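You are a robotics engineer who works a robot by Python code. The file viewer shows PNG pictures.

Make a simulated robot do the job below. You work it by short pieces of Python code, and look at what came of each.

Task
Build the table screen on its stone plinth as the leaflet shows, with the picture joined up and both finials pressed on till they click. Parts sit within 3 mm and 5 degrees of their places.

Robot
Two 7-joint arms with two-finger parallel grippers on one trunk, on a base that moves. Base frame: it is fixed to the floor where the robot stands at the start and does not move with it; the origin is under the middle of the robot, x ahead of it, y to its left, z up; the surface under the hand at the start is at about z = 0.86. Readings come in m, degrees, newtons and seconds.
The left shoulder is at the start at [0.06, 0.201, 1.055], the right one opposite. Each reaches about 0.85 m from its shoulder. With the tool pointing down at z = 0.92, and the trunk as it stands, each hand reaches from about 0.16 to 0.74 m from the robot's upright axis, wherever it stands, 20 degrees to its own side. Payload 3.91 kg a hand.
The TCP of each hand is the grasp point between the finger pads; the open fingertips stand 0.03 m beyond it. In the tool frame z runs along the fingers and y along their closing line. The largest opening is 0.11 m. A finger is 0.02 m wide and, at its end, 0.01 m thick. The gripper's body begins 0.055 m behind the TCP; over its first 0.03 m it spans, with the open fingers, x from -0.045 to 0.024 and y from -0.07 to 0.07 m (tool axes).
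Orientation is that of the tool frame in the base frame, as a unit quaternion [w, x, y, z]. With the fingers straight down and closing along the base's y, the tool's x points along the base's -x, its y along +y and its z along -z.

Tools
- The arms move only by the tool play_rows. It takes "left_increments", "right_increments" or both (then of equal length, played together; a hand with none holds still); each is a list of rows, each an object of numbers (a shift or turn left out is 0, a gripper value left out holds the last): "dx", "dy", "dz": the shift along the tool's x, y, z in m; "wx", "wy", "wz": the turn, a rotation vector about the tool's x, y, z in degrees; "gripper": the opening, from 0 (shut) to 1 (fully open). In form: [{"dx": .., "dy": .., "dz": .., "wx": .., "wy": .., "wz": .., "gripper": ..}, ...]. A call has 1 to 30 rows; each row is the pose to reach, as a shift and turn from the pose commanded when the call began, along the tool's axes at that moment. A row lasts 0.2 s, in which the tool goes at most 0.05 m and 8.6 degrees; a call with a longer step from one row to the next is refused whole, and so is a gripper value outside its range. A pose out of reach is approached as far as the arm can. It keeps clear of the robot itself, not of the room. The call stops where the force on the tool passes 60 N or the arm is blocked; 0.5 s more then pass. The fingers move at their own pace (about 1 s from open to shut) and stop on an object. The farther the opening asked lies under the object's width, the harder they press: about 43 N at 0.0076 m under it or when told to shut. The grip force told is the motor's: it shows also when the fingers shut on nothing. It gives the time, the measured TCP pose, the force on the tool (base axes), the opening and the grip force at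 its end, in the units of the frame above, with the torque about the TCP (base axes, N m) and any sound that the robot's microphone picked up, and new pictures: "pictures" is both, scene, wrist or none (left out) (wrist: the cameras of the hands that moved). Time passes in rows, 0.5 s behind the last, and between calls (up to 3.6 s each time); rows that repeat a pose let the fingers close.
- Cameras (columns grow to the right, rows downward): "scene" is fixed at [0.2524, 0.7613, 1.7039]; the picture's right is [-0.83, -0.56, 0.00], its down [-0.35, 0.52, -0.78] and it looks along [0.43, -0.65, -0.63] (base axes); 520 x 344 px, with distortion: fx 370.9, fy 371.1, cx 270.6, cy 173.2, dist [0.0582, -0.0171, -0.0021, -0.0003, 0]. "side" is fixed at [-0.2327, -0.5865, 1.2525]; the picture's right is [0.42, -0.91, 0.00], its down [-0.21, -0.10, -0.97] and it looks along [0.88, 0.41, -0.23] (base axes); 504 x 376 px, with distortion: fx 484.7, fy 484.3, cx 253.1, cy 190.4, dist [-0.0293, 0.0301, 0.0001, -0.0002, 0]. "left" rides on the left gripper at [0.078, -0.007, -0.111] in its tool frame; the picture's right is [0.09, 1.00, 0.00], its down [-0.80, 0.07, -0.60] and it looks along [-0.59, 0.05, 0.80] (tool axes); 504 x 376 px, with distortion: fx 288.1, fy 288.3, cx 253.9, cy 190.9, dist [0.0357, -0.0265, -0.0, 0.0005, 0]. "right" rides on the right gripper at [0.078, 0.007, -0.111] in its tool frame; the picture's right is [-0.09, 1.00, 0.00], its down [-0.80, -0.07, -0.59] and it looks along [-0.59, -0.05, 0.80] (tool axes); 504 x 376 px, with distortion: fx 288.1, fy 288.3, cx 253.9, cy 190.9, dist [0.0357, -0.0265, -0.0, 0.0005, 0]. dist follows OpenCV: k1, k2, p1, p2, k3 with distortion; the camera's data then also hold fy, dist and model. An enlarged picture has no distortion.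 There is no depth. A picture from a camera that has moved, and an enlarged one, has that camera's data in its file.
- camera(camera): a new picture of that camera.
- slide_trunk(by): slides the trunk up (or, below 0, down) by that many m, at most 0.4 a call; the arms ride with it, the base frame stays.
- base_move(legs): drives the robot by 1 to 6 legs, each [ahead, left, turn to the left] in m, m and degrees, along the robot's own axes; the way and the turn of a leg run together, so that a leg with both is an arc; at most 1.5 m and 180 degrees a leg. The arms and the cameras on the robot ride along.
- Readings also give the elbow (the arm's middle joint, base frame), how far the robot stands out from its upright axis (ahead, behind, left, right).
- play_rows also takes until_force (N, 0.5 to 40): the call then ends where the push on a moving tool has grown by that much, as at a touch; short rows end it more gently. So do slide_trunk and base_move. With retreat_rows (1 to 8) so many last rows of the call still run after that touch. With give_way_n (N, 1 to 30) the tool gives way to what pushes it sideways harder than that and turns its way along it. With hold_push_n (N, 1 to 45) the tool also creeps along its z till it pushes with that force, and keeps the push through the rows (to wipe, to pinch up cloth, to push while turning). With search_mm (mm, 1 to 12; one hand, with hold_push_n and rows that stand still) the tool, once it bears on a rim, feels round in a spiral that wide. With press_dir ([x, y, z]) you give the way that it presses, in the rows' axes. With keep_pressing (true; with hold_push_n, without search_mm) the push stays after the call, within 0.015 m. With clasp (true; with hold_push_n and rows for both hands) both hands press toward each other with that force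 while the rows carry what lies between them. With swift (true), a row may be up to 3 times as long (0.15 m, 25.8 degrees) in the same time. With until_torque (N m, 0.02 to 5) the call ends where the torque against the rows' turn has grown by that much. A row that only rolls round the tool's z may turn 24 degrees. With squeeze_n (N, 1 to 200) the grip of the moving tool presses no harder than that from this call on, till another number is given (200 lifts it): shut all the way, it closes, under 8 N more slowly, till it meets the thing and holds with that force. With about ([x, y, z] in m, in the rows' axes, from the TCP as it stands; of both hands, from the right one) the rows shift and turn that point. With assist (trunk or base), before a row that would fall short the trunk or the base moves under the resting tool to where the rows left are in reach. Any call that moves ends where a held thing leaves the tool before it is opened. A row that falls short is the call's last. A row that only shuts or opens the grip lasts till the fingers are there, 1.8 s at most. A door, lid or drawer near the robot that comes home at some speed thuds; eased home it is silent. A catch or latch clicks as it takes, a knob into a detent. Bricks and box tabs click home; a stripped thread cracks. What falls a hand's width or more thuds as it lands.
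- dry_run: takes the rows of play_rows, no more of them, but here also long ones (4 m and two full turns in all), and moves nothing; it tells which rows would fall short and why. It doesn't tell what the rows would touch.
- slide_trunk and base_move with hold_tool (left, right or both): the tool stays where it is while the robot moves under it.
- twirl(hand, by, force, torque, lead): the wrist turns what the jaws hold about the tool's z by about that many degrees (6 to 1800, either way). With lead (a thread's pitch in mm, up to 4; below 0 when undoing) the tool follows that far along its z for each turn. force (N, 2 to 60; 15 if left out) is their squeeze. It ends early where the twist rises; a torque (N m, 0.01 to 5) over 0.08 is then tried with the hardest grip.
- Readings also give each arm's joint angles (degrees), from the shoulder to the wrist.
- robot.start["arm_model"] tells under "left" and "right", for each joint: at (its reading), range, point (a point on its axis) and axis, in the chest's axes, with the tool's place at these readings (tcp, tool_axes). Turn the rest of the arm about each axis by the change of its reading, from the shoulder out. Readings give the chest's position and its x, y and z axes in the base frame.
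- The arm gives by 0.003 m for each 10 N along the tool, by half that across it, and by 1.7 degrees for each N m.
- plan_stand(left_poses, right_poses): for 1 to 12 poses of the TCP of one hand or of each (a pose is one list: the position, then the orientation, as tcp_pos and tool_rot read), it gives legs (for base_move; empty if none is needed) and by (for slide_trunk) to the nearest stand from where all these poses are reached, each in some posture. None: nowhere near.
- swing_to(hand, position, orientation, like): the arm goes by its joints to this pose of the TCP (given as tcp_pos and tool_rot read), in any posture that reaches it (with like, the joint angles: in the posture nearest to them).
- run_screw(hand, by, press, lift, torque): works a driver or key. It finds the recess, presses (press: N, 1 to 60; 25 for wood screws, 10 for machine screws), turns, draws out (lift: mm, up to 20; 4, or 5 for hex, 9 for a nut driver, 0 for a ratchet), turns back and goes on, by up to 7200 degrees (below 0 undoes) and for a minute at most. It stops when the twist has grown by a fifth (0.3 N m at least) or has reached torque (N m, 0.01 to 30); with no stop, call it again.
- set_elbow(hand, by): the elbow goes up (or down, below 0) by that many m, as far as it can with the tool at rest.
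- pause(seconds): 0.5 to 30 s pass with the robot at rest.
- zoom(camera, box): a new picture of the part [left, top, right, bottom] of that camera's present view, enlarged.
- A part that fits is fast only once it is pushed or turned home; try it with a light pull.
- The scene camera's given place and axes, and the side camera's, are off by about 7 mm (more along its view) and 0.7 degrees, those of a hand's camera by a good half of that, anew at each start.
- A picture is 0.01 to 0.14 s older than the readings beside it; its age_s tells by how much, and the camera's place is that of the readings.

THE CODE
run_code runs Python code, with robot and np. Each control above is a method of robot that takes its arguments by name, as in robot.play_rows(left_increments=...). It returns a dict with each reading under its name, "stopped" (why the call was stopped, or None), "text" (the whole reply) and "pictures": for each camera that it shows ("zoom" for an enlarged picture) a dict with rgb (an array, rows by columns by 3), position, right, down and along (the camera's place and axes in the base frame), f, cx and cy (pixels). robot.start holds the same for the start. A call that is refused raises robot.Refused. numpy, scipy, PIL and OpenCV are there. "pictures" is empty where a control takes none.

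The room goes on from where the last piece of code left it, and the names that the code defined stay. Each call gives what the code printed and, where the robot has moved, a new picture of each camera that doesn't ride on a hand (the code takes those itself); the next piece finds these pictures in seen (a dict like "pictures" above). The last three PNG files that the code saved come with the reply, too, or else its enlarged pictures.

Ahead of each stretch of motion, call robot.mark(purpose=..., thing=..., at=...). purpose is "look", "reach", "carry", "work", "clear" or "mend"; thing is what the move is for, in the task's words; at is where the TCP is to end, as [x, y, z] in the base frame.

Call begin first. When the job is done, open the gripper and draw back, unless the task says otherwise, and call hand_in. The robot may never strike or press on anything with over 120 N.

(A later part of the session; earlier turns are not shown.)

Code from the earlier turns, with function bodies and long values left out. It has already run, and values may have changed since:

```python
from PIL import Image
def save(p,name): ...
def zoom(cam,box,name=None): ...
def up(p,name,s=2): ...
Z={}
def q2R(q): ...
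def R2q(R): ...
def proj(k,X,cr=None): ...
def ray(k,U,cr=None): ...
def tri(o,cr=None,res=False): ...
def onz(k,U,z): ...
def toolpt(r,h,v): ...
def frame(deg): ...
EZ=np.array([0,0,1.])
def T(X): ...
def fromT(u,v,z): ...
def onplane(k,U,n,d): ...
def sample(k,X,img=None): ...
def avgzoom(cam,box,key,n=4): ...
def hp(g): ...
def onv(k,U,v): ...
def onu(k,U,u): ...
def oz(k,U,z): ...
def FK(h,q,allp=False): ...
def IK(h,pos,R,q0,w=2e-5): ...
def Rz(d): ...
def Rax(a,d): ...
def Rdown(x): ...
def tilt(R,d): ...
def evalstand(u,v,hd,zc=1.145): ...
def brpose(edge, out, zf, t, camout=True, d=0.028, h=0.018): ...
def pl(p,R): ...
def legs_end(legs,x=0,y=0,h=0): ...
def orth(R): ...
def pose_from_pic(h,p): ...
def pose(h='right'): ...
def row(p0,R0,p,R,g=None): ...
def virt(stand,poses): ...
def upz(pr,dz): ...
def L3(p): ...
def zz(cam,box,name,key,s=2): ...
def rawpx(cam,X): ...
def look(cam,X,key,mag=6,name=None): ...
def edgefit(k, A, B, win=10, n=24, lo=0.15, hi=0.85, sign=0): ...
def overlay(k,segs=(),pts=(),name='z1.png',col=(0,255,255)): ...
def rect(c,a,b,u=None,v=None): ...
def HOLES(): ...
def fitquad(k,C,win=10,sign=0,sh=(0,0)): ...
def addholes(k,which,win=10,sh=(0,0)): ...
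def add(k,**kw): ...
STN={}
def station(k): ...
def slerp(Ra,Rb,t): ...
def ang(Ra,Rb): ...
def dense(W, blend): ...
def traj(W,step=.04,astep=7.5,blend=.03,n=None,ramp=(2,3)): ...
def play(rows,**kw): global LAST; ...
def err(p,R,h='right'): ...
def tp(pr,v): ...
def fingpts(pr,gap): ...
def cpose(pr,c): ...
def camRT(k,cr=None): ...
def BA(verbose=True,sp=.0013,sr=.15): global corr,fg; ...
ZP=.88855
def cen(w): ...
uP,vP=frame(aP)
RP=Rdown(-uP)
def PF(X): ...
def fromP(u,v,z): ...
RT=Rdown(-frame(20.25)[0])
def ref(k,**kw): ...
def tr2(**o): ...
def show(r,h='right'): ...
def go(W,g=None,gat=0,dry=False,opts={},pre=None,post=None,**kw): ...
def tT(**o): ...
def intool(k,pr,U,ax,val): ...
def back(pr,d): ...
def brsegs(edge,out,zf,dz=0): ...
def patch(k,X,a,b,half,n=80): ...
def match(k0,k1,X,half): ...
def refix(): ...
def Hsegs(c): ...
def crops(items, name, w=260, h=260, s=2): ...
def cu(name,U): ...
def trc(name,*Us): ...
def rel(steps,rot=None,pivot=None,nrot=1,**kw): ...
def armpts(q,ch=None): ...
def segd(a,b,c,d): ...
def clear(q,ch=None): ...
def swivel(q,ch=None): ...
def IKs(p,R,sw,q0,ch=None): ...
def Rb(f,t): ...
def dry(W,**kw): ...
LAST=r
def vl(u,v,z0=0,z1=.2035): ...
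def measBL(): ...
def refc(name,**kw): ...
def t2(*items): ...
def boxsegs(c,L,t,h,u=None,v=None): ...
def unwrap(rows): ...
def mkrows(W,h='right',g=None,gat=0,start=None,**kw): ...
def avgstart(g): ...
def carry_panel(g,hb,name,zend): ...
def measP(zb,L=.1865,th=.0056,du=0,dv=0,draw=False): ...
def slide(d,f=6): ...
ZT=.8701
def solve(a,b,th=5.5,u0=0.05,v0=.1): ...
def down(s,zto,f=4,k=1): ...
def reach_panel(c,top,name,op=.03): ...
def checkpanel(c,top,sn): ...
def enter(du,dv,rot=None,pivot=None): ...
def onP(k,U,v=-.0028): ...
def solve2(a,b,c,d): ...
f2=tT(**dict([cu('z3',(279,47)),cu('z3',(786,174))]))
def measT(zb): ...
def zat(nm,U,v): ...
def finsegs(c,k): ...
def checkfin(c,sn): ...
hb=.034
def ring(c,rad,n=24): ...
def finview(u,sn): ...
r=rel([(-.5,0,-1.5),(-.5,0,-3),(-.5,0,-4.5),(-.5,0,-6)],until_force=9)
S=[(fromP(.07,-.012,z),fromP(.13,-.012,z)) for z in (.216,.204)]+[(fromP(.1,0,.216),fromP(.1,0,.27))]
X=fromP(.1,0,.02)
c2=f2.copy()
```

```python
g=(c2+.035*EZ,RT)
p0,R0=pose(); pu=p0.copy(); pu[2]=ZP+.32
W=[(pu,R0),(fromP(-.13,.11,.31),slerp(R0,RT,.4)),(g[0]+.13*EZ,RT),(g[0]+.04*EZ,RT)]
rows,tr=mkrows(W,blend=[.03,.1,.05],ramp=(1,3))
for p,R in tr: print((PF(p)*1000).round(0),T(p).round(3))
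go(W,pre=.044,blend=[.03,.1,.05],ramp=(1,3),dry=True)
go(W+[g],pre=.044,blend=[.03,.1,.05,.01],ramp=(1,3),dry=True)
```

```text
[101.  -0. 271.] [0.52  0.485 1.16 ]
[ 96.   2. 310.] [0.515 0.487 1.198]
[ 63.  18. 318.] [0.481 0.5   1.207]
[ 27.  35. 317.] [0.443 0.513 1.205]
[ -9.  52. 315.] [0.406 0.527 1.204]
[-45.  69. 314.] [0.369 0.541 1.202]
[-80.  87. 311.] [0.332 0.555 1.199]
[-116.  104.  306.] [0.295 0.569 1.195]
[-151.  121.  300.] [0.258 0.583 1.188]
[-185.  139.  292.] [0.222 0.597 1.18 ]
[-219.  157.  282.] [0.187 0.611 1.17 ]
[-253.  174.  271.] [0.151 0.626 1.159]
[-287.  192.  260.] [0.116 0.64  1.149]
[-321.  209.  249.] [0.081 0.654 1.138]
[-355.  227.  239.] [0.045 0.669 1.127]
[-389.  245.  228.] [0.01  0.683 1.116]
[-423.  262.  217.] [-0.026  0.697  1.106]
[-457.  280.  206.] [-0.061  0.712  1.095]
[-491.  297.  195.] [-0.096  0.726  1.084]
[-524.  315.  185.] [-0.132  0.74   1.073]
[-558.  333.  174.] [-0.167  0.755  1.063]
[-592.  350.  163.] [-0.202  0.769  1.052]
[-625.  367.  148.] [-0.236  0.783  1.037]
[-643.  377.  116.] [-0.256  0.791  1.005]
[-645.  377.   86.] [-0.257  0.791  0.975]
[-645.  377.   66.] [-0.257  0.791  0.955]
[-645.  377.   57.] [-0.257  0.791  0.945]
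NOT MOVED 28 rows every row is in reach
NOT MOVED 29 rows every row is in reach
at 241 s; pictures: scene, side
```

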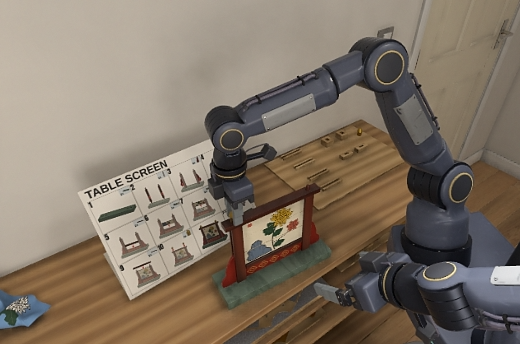

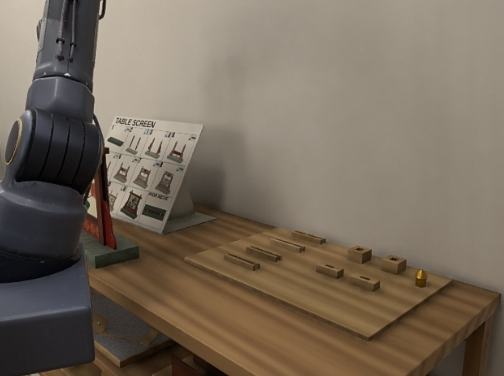

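```python
robot.mark(purpose='clear',thing='first finial',at=L3(pu))
play([dict(dz=-.002,gripper=.4)])
robot.mark(purpose='reach',thing='second finial',at=L3(g[0]))
p0,R0=pose(); pu=p0.copy(); pu[2]=ZP+.32
W=[(pu,R0),(fromP(-.13,.11,.31),slerp(R0,RT,.4)),(g[0]+.13*EZ,RT),(g[0]+.04*EZ,RT)]
go(W,blend=[.03,.1,.05],ramp=(2,3))
checkfin(c2,'r26')
refix(); look('left',fromP(.1,0,.228),'lc_b3',4); X=fromP(.1,0,.225); look('scene',X,'sc_a',6)
crops([('lc_b3',X,S),('sc_a',X,S)],'z3',300,300)
```

```text
t 241.7 stopped None | F [-0.5 -0.6 -0.2] M [-0.03 -0.02 -0.02] gap 0.0438 grip 0.1 q [-13.4, 34.0, -10.4, 72.7, -14.7, 75.9, -10.3] elbow [0.228 0.401 1.42 ] [-0.585, 0.005]
t 248.3 stopped None | F [-0.5 -0.  -0.2] M [0.02 0.   0.01] gap 0.0438 grip 0.1 q [87.6, 55.1, -40.4, 37.0, 39.3, 75.8, -135.4] elbow [-0.042  0.58   1.228] [-0.585, 0.005]
pose [-0.2571  0.791   0.9473] err mm [ 0.1  -0.4   2.17] deg [ 0.03 -0.02  0.  ]
left cam 1 refs [ 0.17 -0.09  0.09] [ 0.011  0.016 -0.007] res 0.0
at 248 s; pictures: scene, side, z1.png, z2.png, z3.png
```

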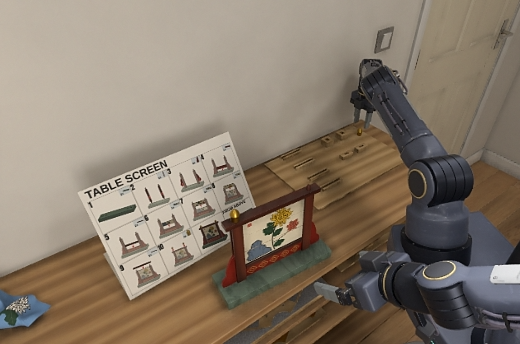

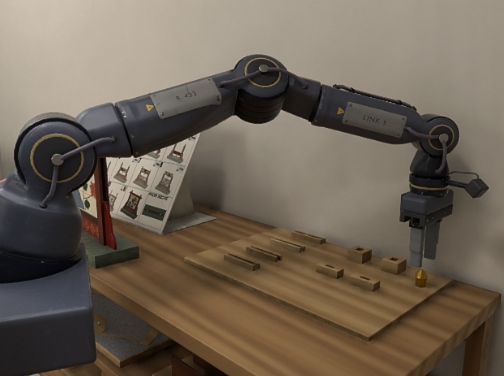

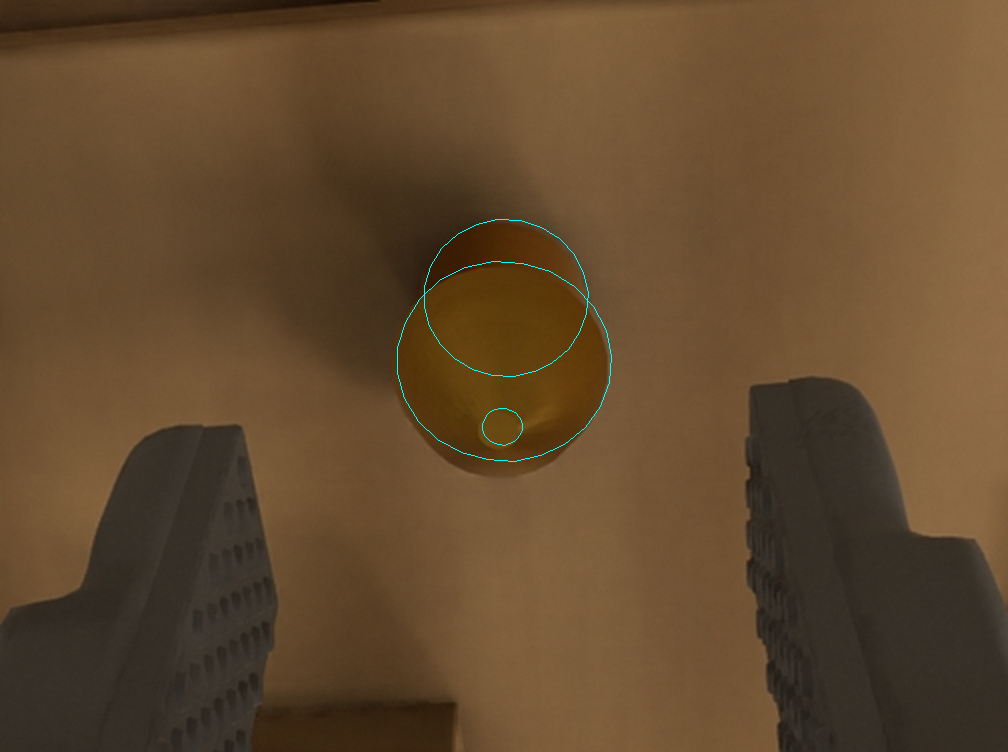

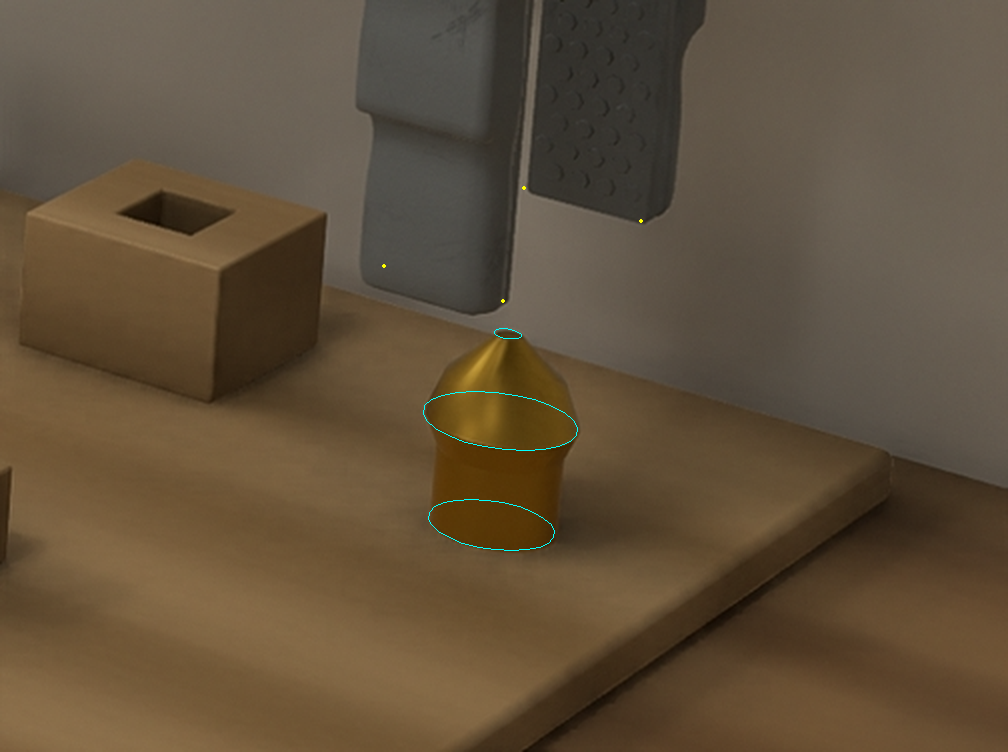

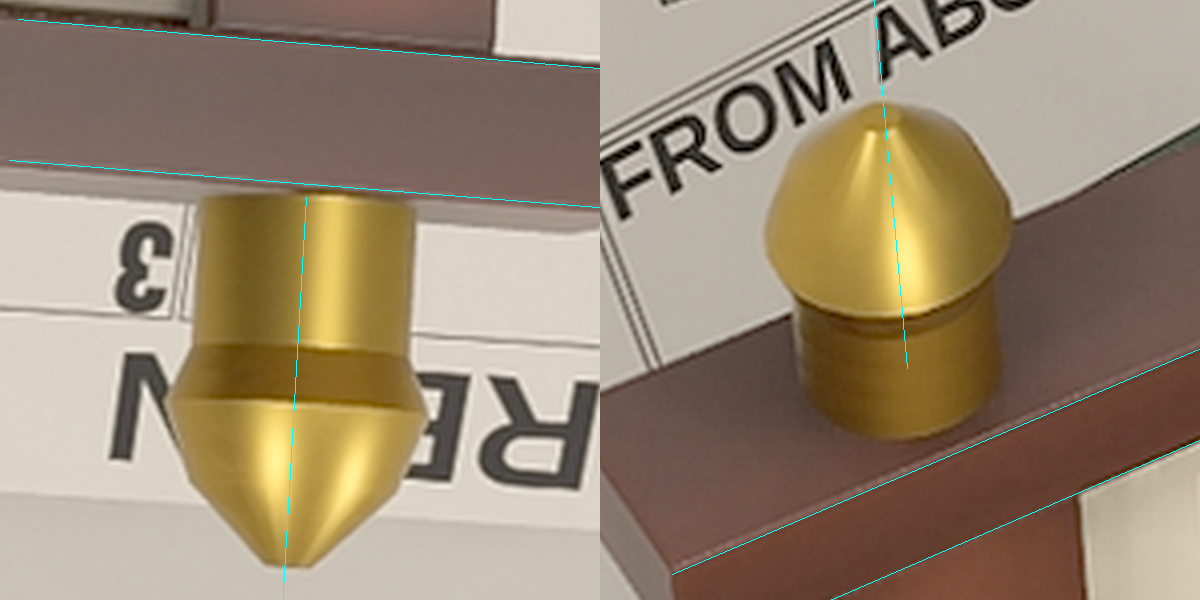

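```python
go([g],step=.016,post=0,ramp=(1,2),start=avgstart(W[-1]))
checkfin(c2,'r27'); print(T(pose()[0]))
```

```text
t 250.7 stopped None | F [-0.1  0.6 -0.1] M [0.03 0.02 0.  ] gap 0.0209 grip 42.8 q [88.3, 58.9, -38.8, 36.6, 39.8, 72.2, -135.5] elbow [-0.048  0.579  1.207] [-0.585, 0.005]
pose [-0.2573  0.792   0.9043] err mm [-0.04  0.63 -0.83] deg [-0.02  0.2  -0.06]
[-0.2573  0.792   0.9043]
at 251 s; pictures: scene, side, z1.png, z2.png
```

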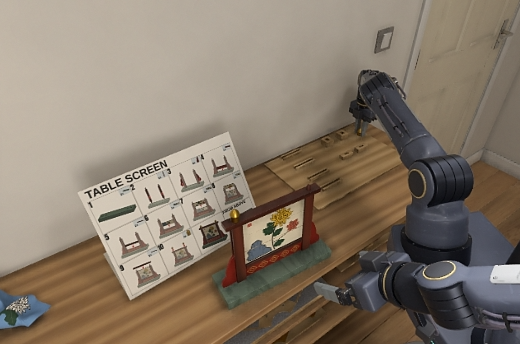

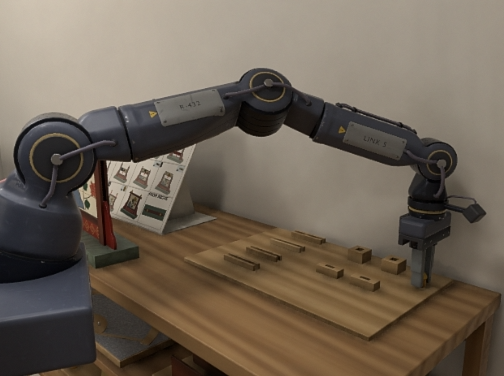

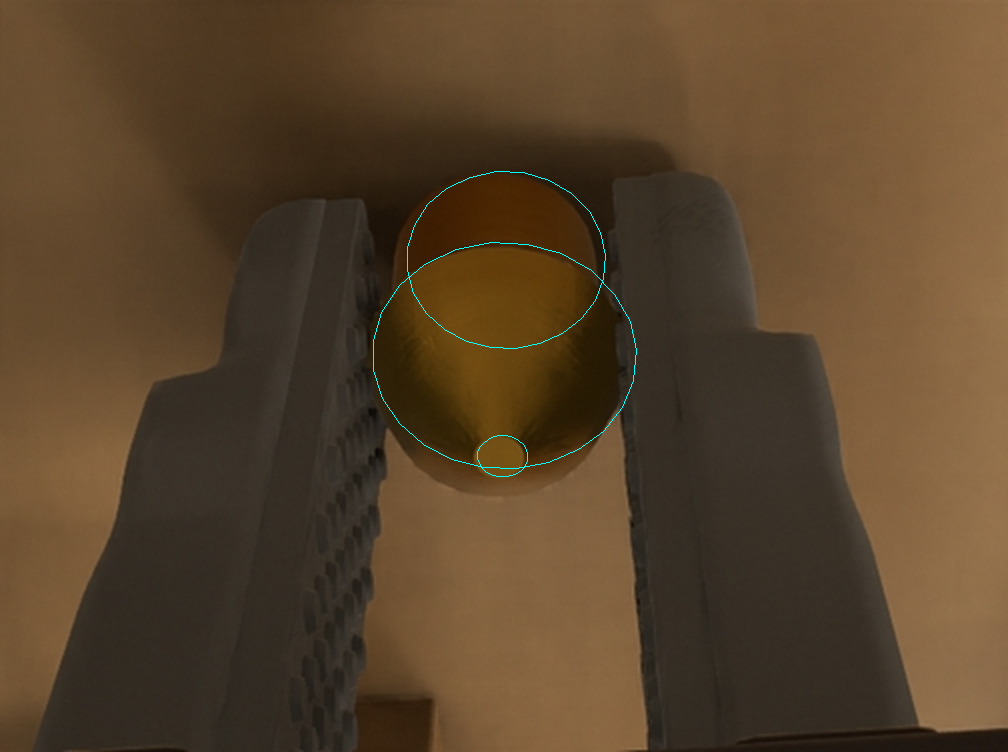

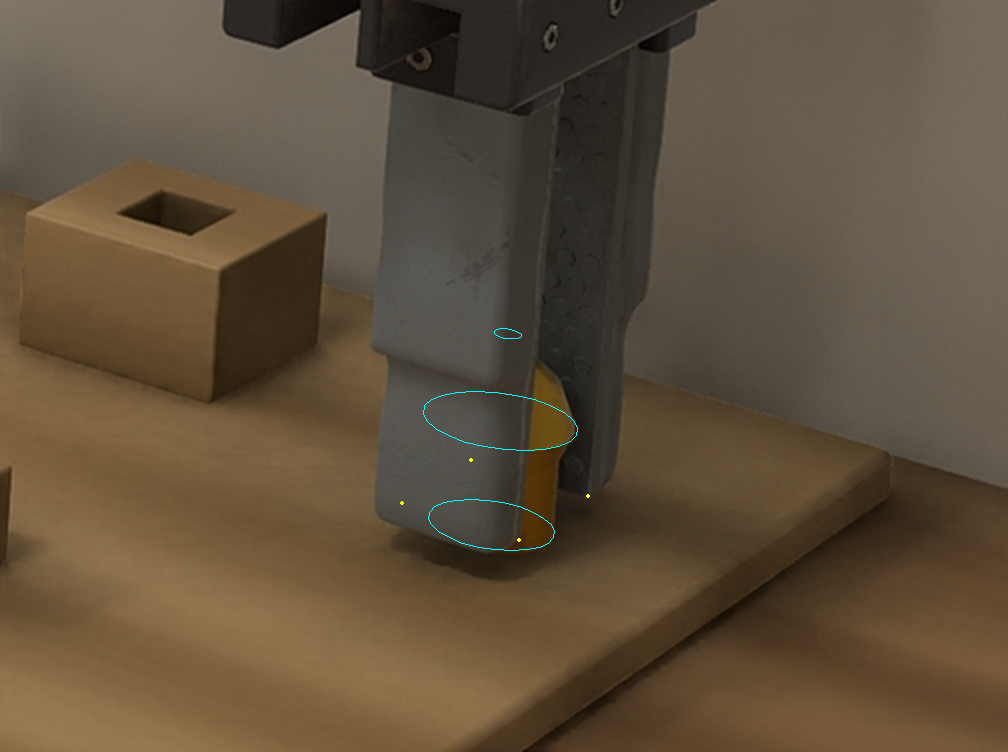

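```python
hb=.0345
robot.mark(purpose='carry',thing='second finial',at=L3(fromP(-.1,0,.216+hb)))
st=avgstart(g)
W=[(st[0]+.11*EZ,st[1]),(fromP(-.24,.10,.262+hb),slerp(st[1],RP,.75)),(fromP(-.1,0,.272+hb),RP),(fromP(-.1,0,.236+hb),RP)]
rows,tr=mkrows(W,start=st,blend=[.05,.08,.02],ramp=(3,4))
print([tuple(int(a) for a in (PF(p)*1000).round(0)) for p,R in tr[-9:]])
go(W,start=st,blend=[.05,.08,.02],ramp=(3,4))
finview(-.1,'r28')
for k in ('lc_a','sc_a','r28_a'):
    X=fromP(-.1,0,.235); print(k,[(proj(k,X+.001*d)-proj(k,X)).round(2) for d in (uP,vP,EZ)])
```

```text
[(-270, 121, 282), (-239, 99, 291), (-206, 76, 298), (-174, 53, 301), (-142, 30, 304), (-116, 11, 305), (-101, 0, 294), (-100, 0, 278), (-100, 0, 270)]
t 256.0 stopped None | F [-0.4  0.6 -0.4] M [-0.01 -0.02 -0.03] gap 0.0209 grip 43.2 q [4.8, 0.4, 6.3, 109.5, -21.1, 72.1, -10.6] elbow [0.039 0.382 1.46 ] [-0.585, 0.005]
pose [0.3226 0.4644 1.1578] err mm [ 2.15 -2.19 -1.22] deg [ 0.07 -0.19  0.12]
left cam 1 refs [ 0.47  0.29 -0.02] [-0.024  0.037 -0.026] res 0.1
finial base by reading [-98.2  -2.4 234.8]
lc_a [array([6.35, 0.46]), array([1.13, 0.36]), array([-0.49,  6.11])]
sc_a [array([-4.04,  1.68]), array([-2.91, -2.74]), array([ 0.3 , -3.79])]
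r28_a [array([ 1.43, 12.63]), array([-14.1 ,   1.05]), array([-0.34,  6.66])]
at 256 s; pictures: scene, side, z1.png, z2.png, z3.png
```

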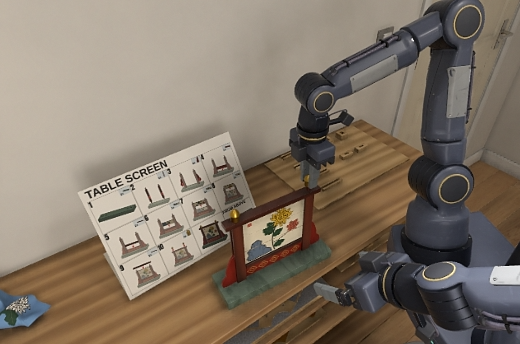

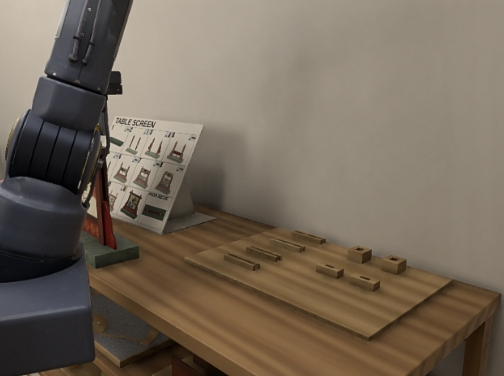

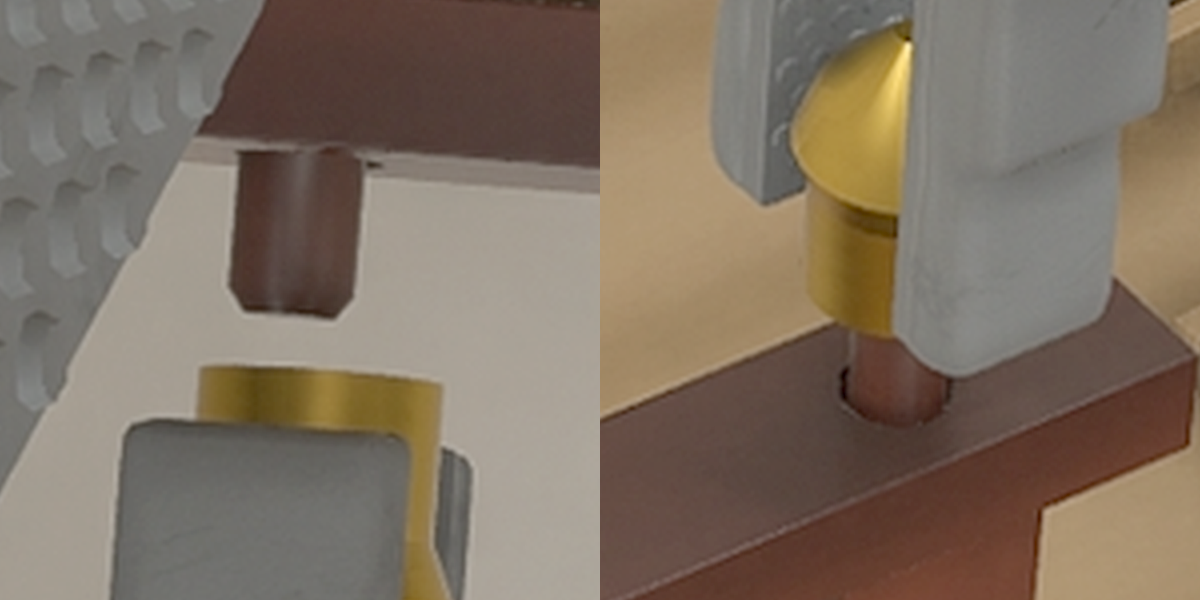

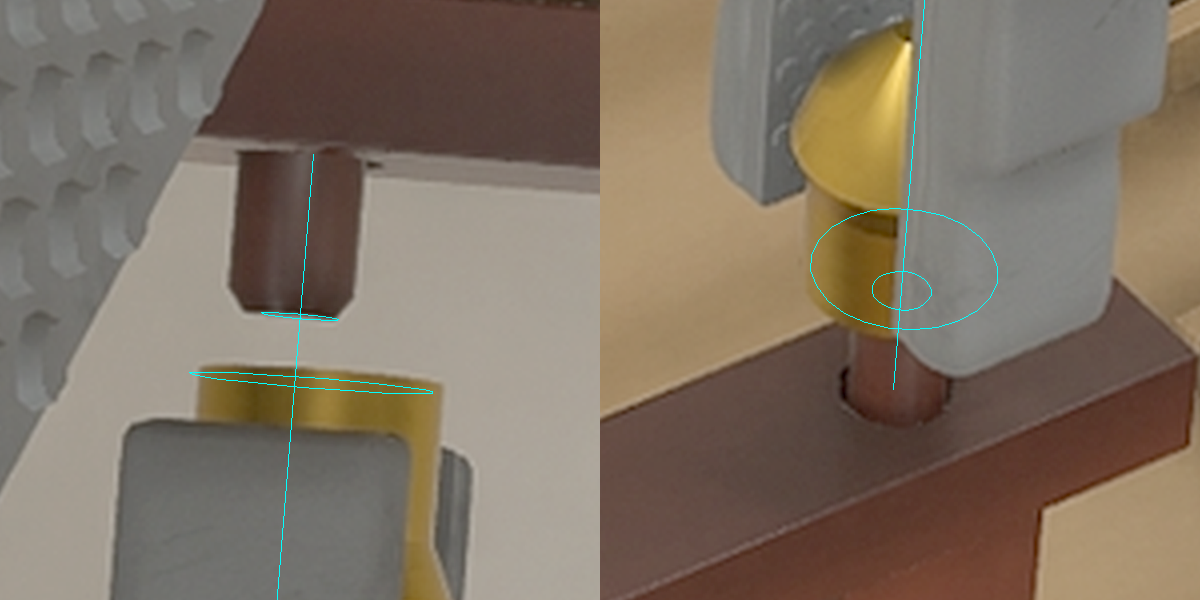

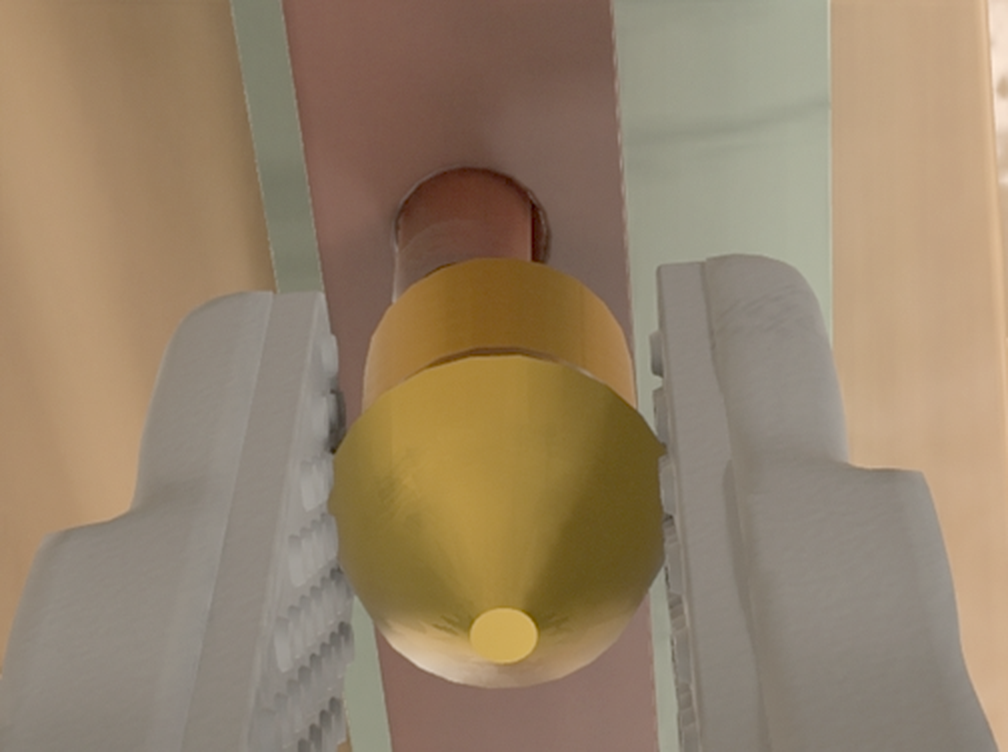

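```python
robot.mark(purpose='work',thing='press second finial on',at=L3(fromP(-.1,0,.216+hb)))
r=rel([(-2.5,1.7,-.8),(-2.5,1.7,-2.5),(-2.4,1.5,-5)]+[(-2.2,1.2,-z) for z in (8,11,14,17,20,23)],until_force=8)
finview(-.1,'r29')
```

```text
t 258.5 stopped stopped in row 9 (right hand): the force on the tool changed by as much as was asked; the commanded pose now lies on the row's line, as far along as the tool got | F [ 0.5 -0.1 -0.6] M [0.08 0.02 0.01] gap 0.0209 grip 42.6 q [5.6, 1.1, 5.4, 111.7, -21.5, 68.7, -11.1] elbow [0.04  0.385 1.457] [-0.586, 0.004]
    heard snap
moved [ -2.    2.  -17.6] at [-100.1   -0.3  251.7]
left cam 1 refs [0.47 0.22 0.01] [-0.018  0.038 -0.025] res 0.1
finial base by reading [-100.2   -0.5  217.2]
at 259 s; pictures: scene, side, z1.png, z2.png, z3.png
```

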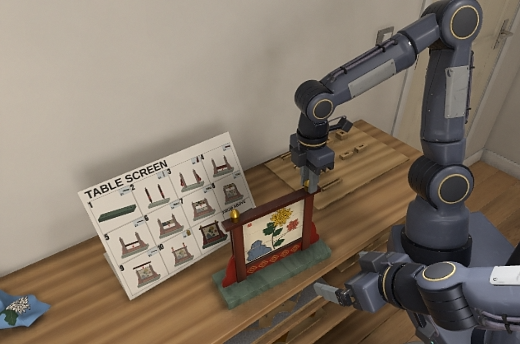

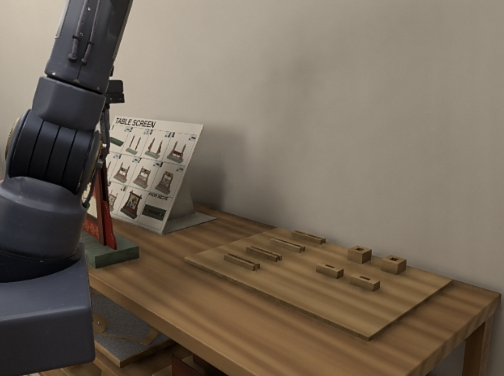

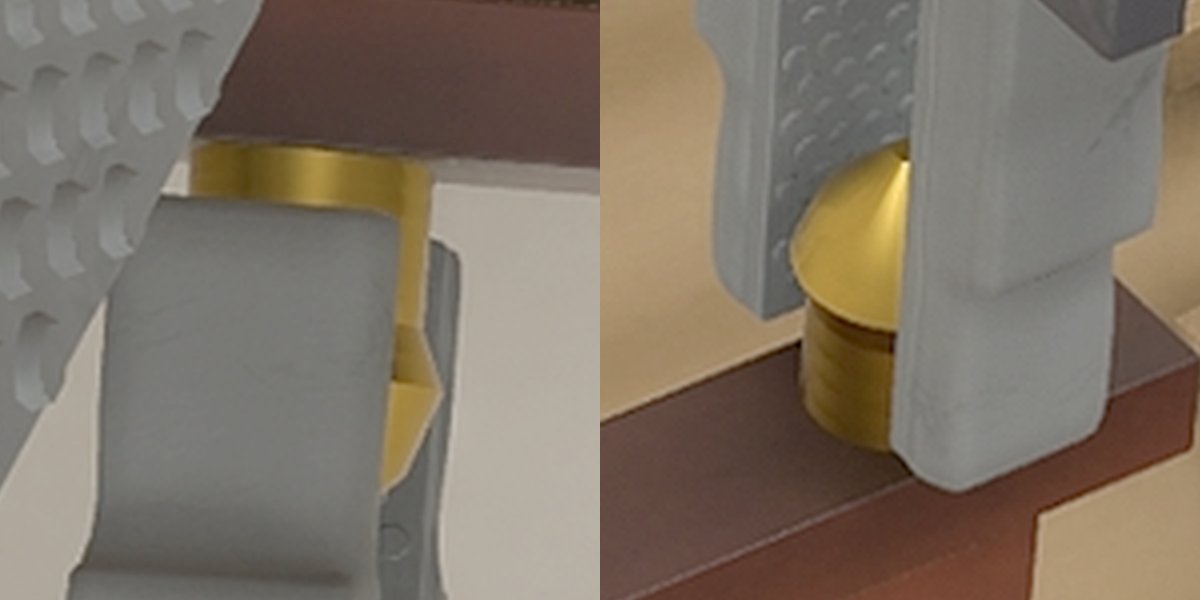

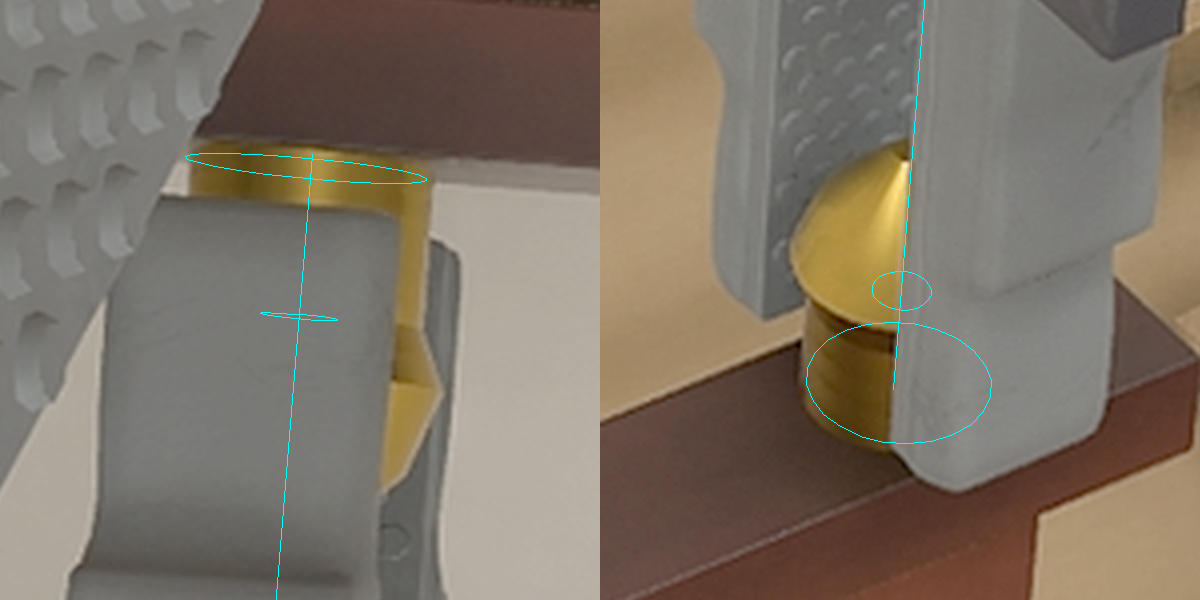

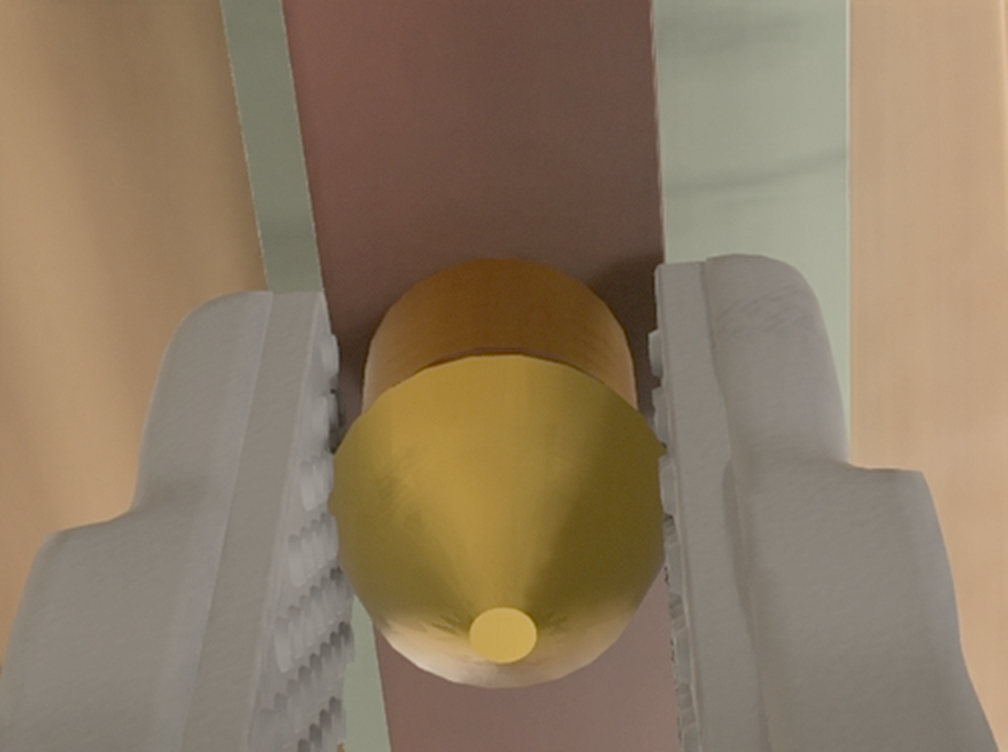

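```python
look('left',fromP(-.1,0,.02),'lc_c0',3)
robot.mark(purpose='work',thing='light pull on second finial',at=L3(pose()[0]+.002*EZ))
r=rel([(0,0,1.2),(0,0,2.4)],until_force=3)
look('left',fromP(-.1,0,.228),'lc_b1',4); look('left',fromP(-.1,0,.02),'lc_c1',3)
robot.mark(purpose='work',thing='press second finial and post back home',at=L3(fromP(-.1,0,.216+hb)))
r=rel([(0,0,-1.5),(0,0,-3),(0,0,-4.5),(0,0,-5.5)],until_force=9)
look('left',fromP(-.1,0,.228),'lc_b2',4); look('left',fromP(-.1,0,.02),'lc_c2',3)
X=fromP(-.09,0,.21); S=[(fromP(-.07,-.012,z),fromP(-.13,-.012,z)) for z in (.216,.204)]+[(fromP(-.1,0,.216),fromP(-.1,0,.27))]
crops([('lc_a',X,S),('lc_b1',X,S),('lc_b2',X,S)],'z1',220,260)
X=fromP(-.1,0,.02); crops([('lc_c0',X,[]),('lc_c1',X,[]),('lc_c2',X,[])],'z2',220,260)
```

```text
t 259.4 stopped None | F [ 0.6 -1.2 -2.9] M [ 0.36  0.07 -0.03] gap 0.0209 grip 43.5 q [5.7, 0.8, 5.3, 111.8, -21.4, 68.7, -11.4] elbow [0.037 0.382 1.457] [-0.586, 0.004]
moved [-0.7  0.1  1.1] at [-100.8   -0.2  252.8]
t 260.9 stopped stopped in row 4 (right hand): the force on the tool changed by as much as was asked; the commanded pose now lies on the row's line, as far along as the tool got | F [ 0.3 -0.9 -1.3] M [ 0.28  0.07 -0.01] gap 0.0209 grip 42.8 q [5.6, 0.8, 5.4, 112.1, -21.6, 68.5, -11.1] elbow [0.037 0.382 1.457] [-0.586, 0.004]
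moved [-1.1 -1.4 -1. ] at [-101.9   -1.7  251.8]
at 261 s; pictures: scene, side, z1.png, z2.png
```

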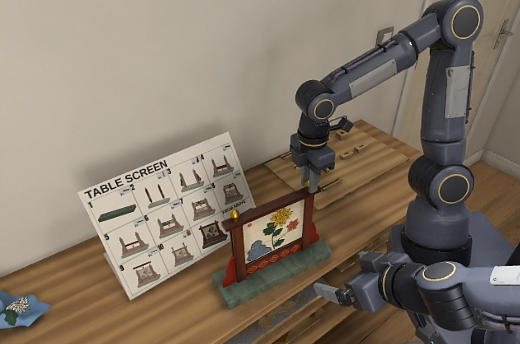

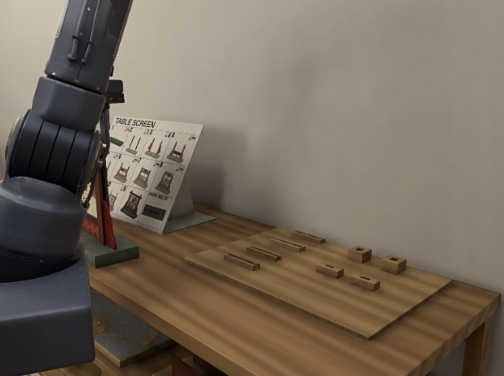

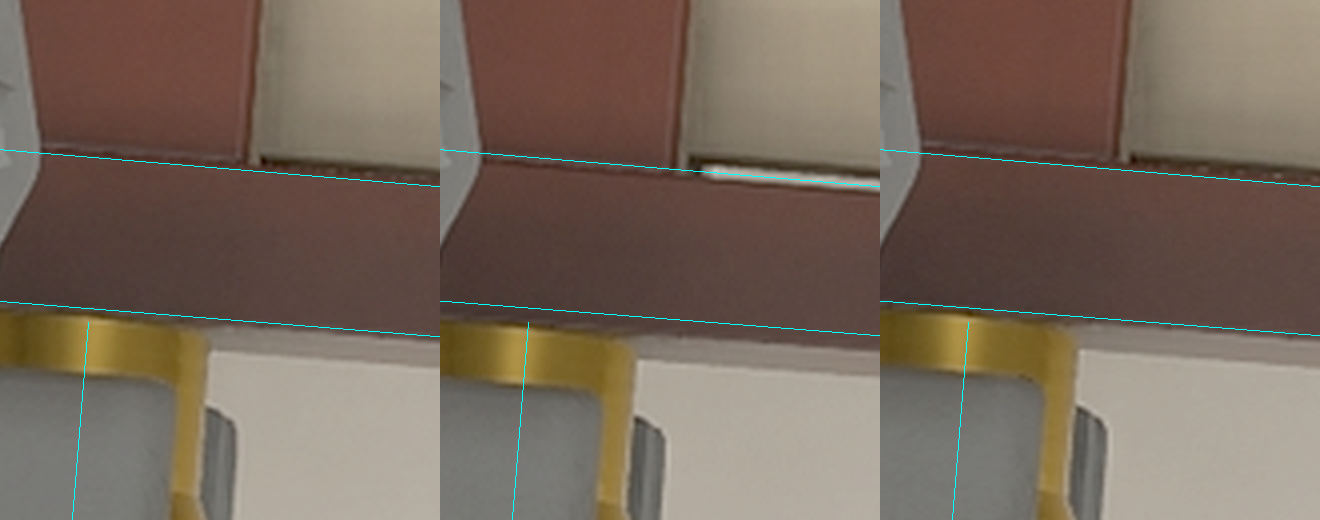

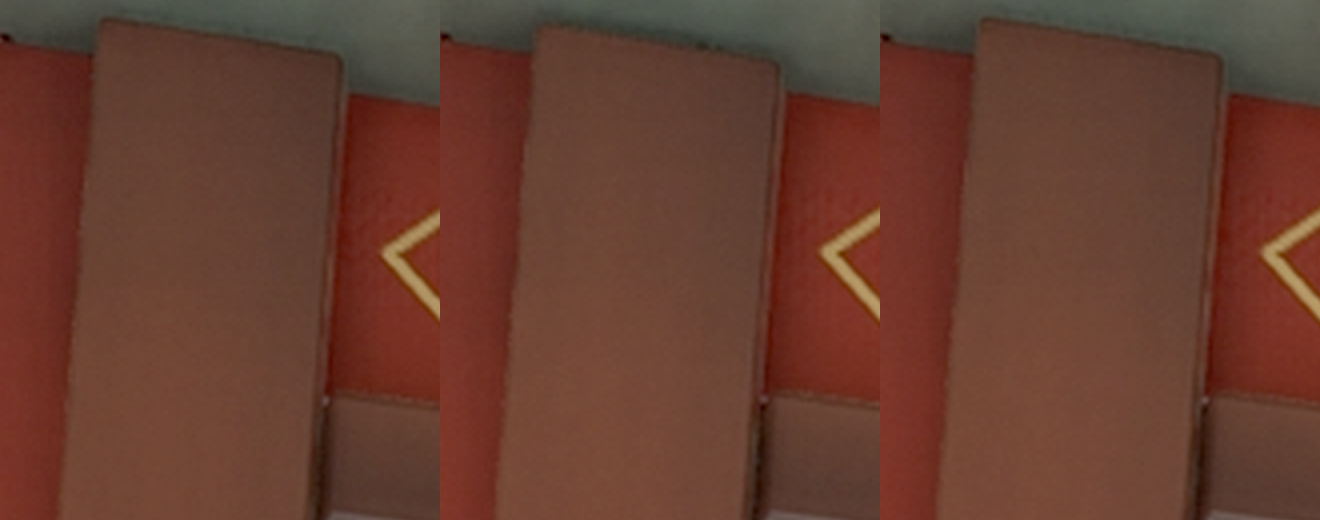

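```python
pe=fromP(-.24,.04,.34)
robot.mark(purpose='clear',thing='table screen',at=L3(pe))
p0,R0=pose(); pu=p0.copy(); pu[2]=ZP+.33
go([(pu,R0),(pe,R0)],pre=.06,blend=[.03],ramp=(2,3))
refix()
a=robot.camera(camera='left')['pictures']['left']['rgb'][::-1,::-1]
Image.fromarray((255*(a/255.)**.75).astype(np.uint8)).resize((1260,940),Image.LANCZOS).save('z1.png')
a=robot.zoom(camera='scene',box=[170,165,390,315])['pictures']['zoom']['rgb']
Image.fromarray((255*(a/255.)**.75).astype(np.uint8)).resize((a.shape[1]*2,a.shape[0]*2),Image.LANCZOS).save('z2.png')
a=robot.zoom(camera='scene',box=[155,205,260,275])['pictures']['zoom']['rgb']
Image.fromarray((255*(a/255.)**.75).astype(np.uint8)).resize((a.shape[1]*2,a.shape[0]*2),Image.LANCZOS).save('z3.png')
print({k:v for k,v in LAST.items() if k.startswith('left')})
```

```text
t 264.1 stopped None | F [-0.8 -0.4 -0.4] M [ 0.02  0.   -0.02] gap 0.0598 grip 0.1 q [8.6, -22.8, -4.2, 109.2, -21.0, 89.1, -32.1] elbow [-0.071  0.301  1.443] [-0.586, 0.004]
pose [0.1765 0.4927 1.2306] err mm [-0.76 -0.66  2.08] deg [-0.14 -0.07 -0.07]
left cam 1 refs [0.32 0.17 0.  ] [-0.014  0.026 -0.017] res 0.1
{'left_tcp_pos': [0.3554, 0.3316, 1.1301], 'left_tool_rot': [0.422, 0.156, 0.89, -0.074], 'left_force': [-0.1, -1.1, 0.3], 'left_ft_torque': [-0.01, -0.04, 0.01], 'left_finger_gap': 0.11, 'left_grip_force': 0.1, 'left_joint angles': [-1.2, 10.3, 23.7, 131.9, 53.0, 15.3, -94.5], 'left_elbow': [-0.0388, 0.387, 1.4558]}
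at 264 s; pictures: scene, side, z1.png, z2.png, z3.png
```

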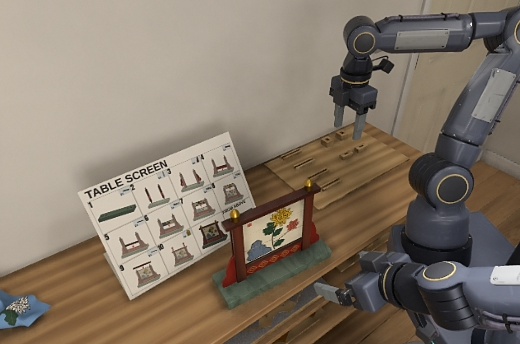

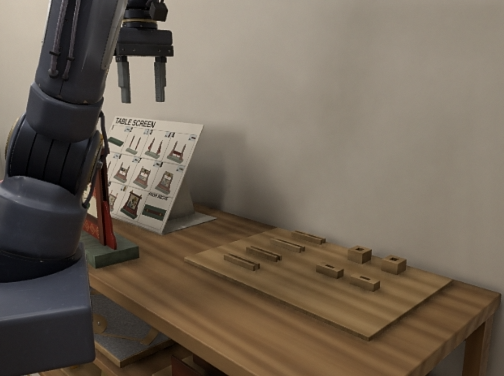

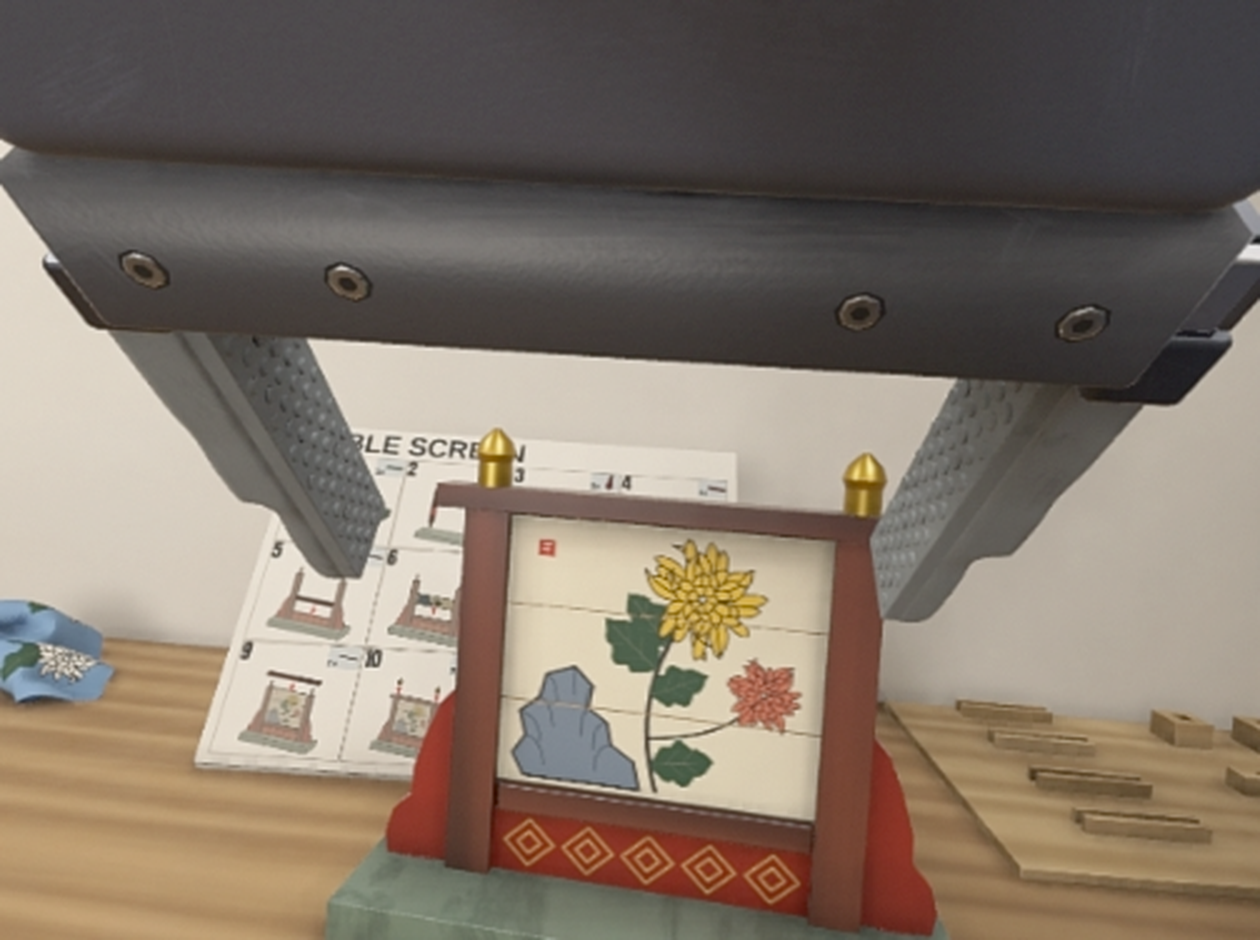

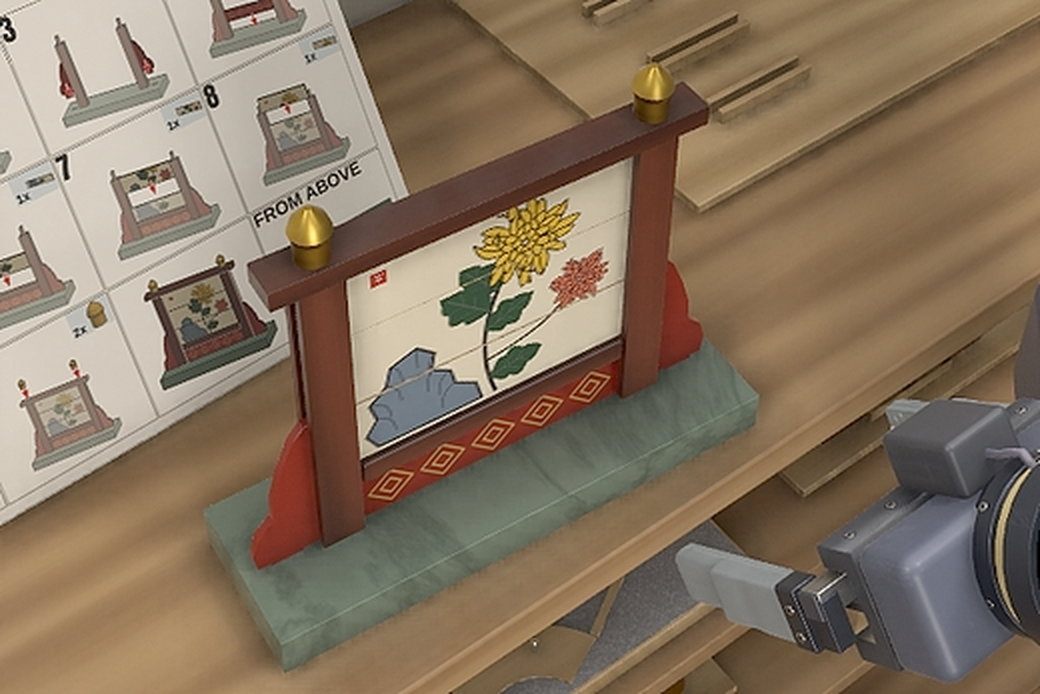

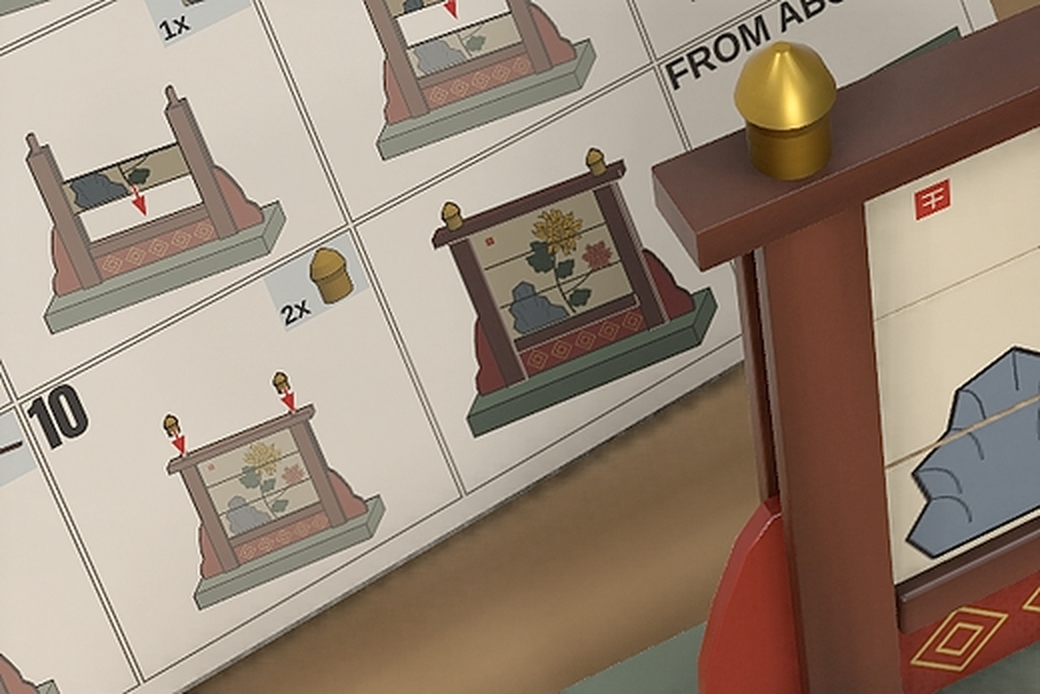

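```python
for u,nm in ((.1,'z1'),(-.1,'z2')):
    X=fromP(u,0,.23); look('left',X,'lc_'+nm,4); look('scene',X,'sc_'+nm,6)
    S=ring(fromP(u,0,.216),.0094)+ring(fromP(u,0,.248),.002)+ring(fromP(u,0,.2335),.0114)
    crops([('lc_'+nm,X,S),('sc_'+nm,X,S)],nm,300,300)
it=[]
for u,k in ((.122,'lc_d1'),(-.122,'lc_d2')):
    X=fromP(u,0,.03); look('left',X,k,3); it.append((k,X,[]))
crops(it,'z3',320,320)
print(PF(np.array(LAST['left_tcp_pos'])))
```

```text
[-0.0104 -0.2567  0.2416]
at 264 s; pictures: z1.png, z2.png, z3.png
```

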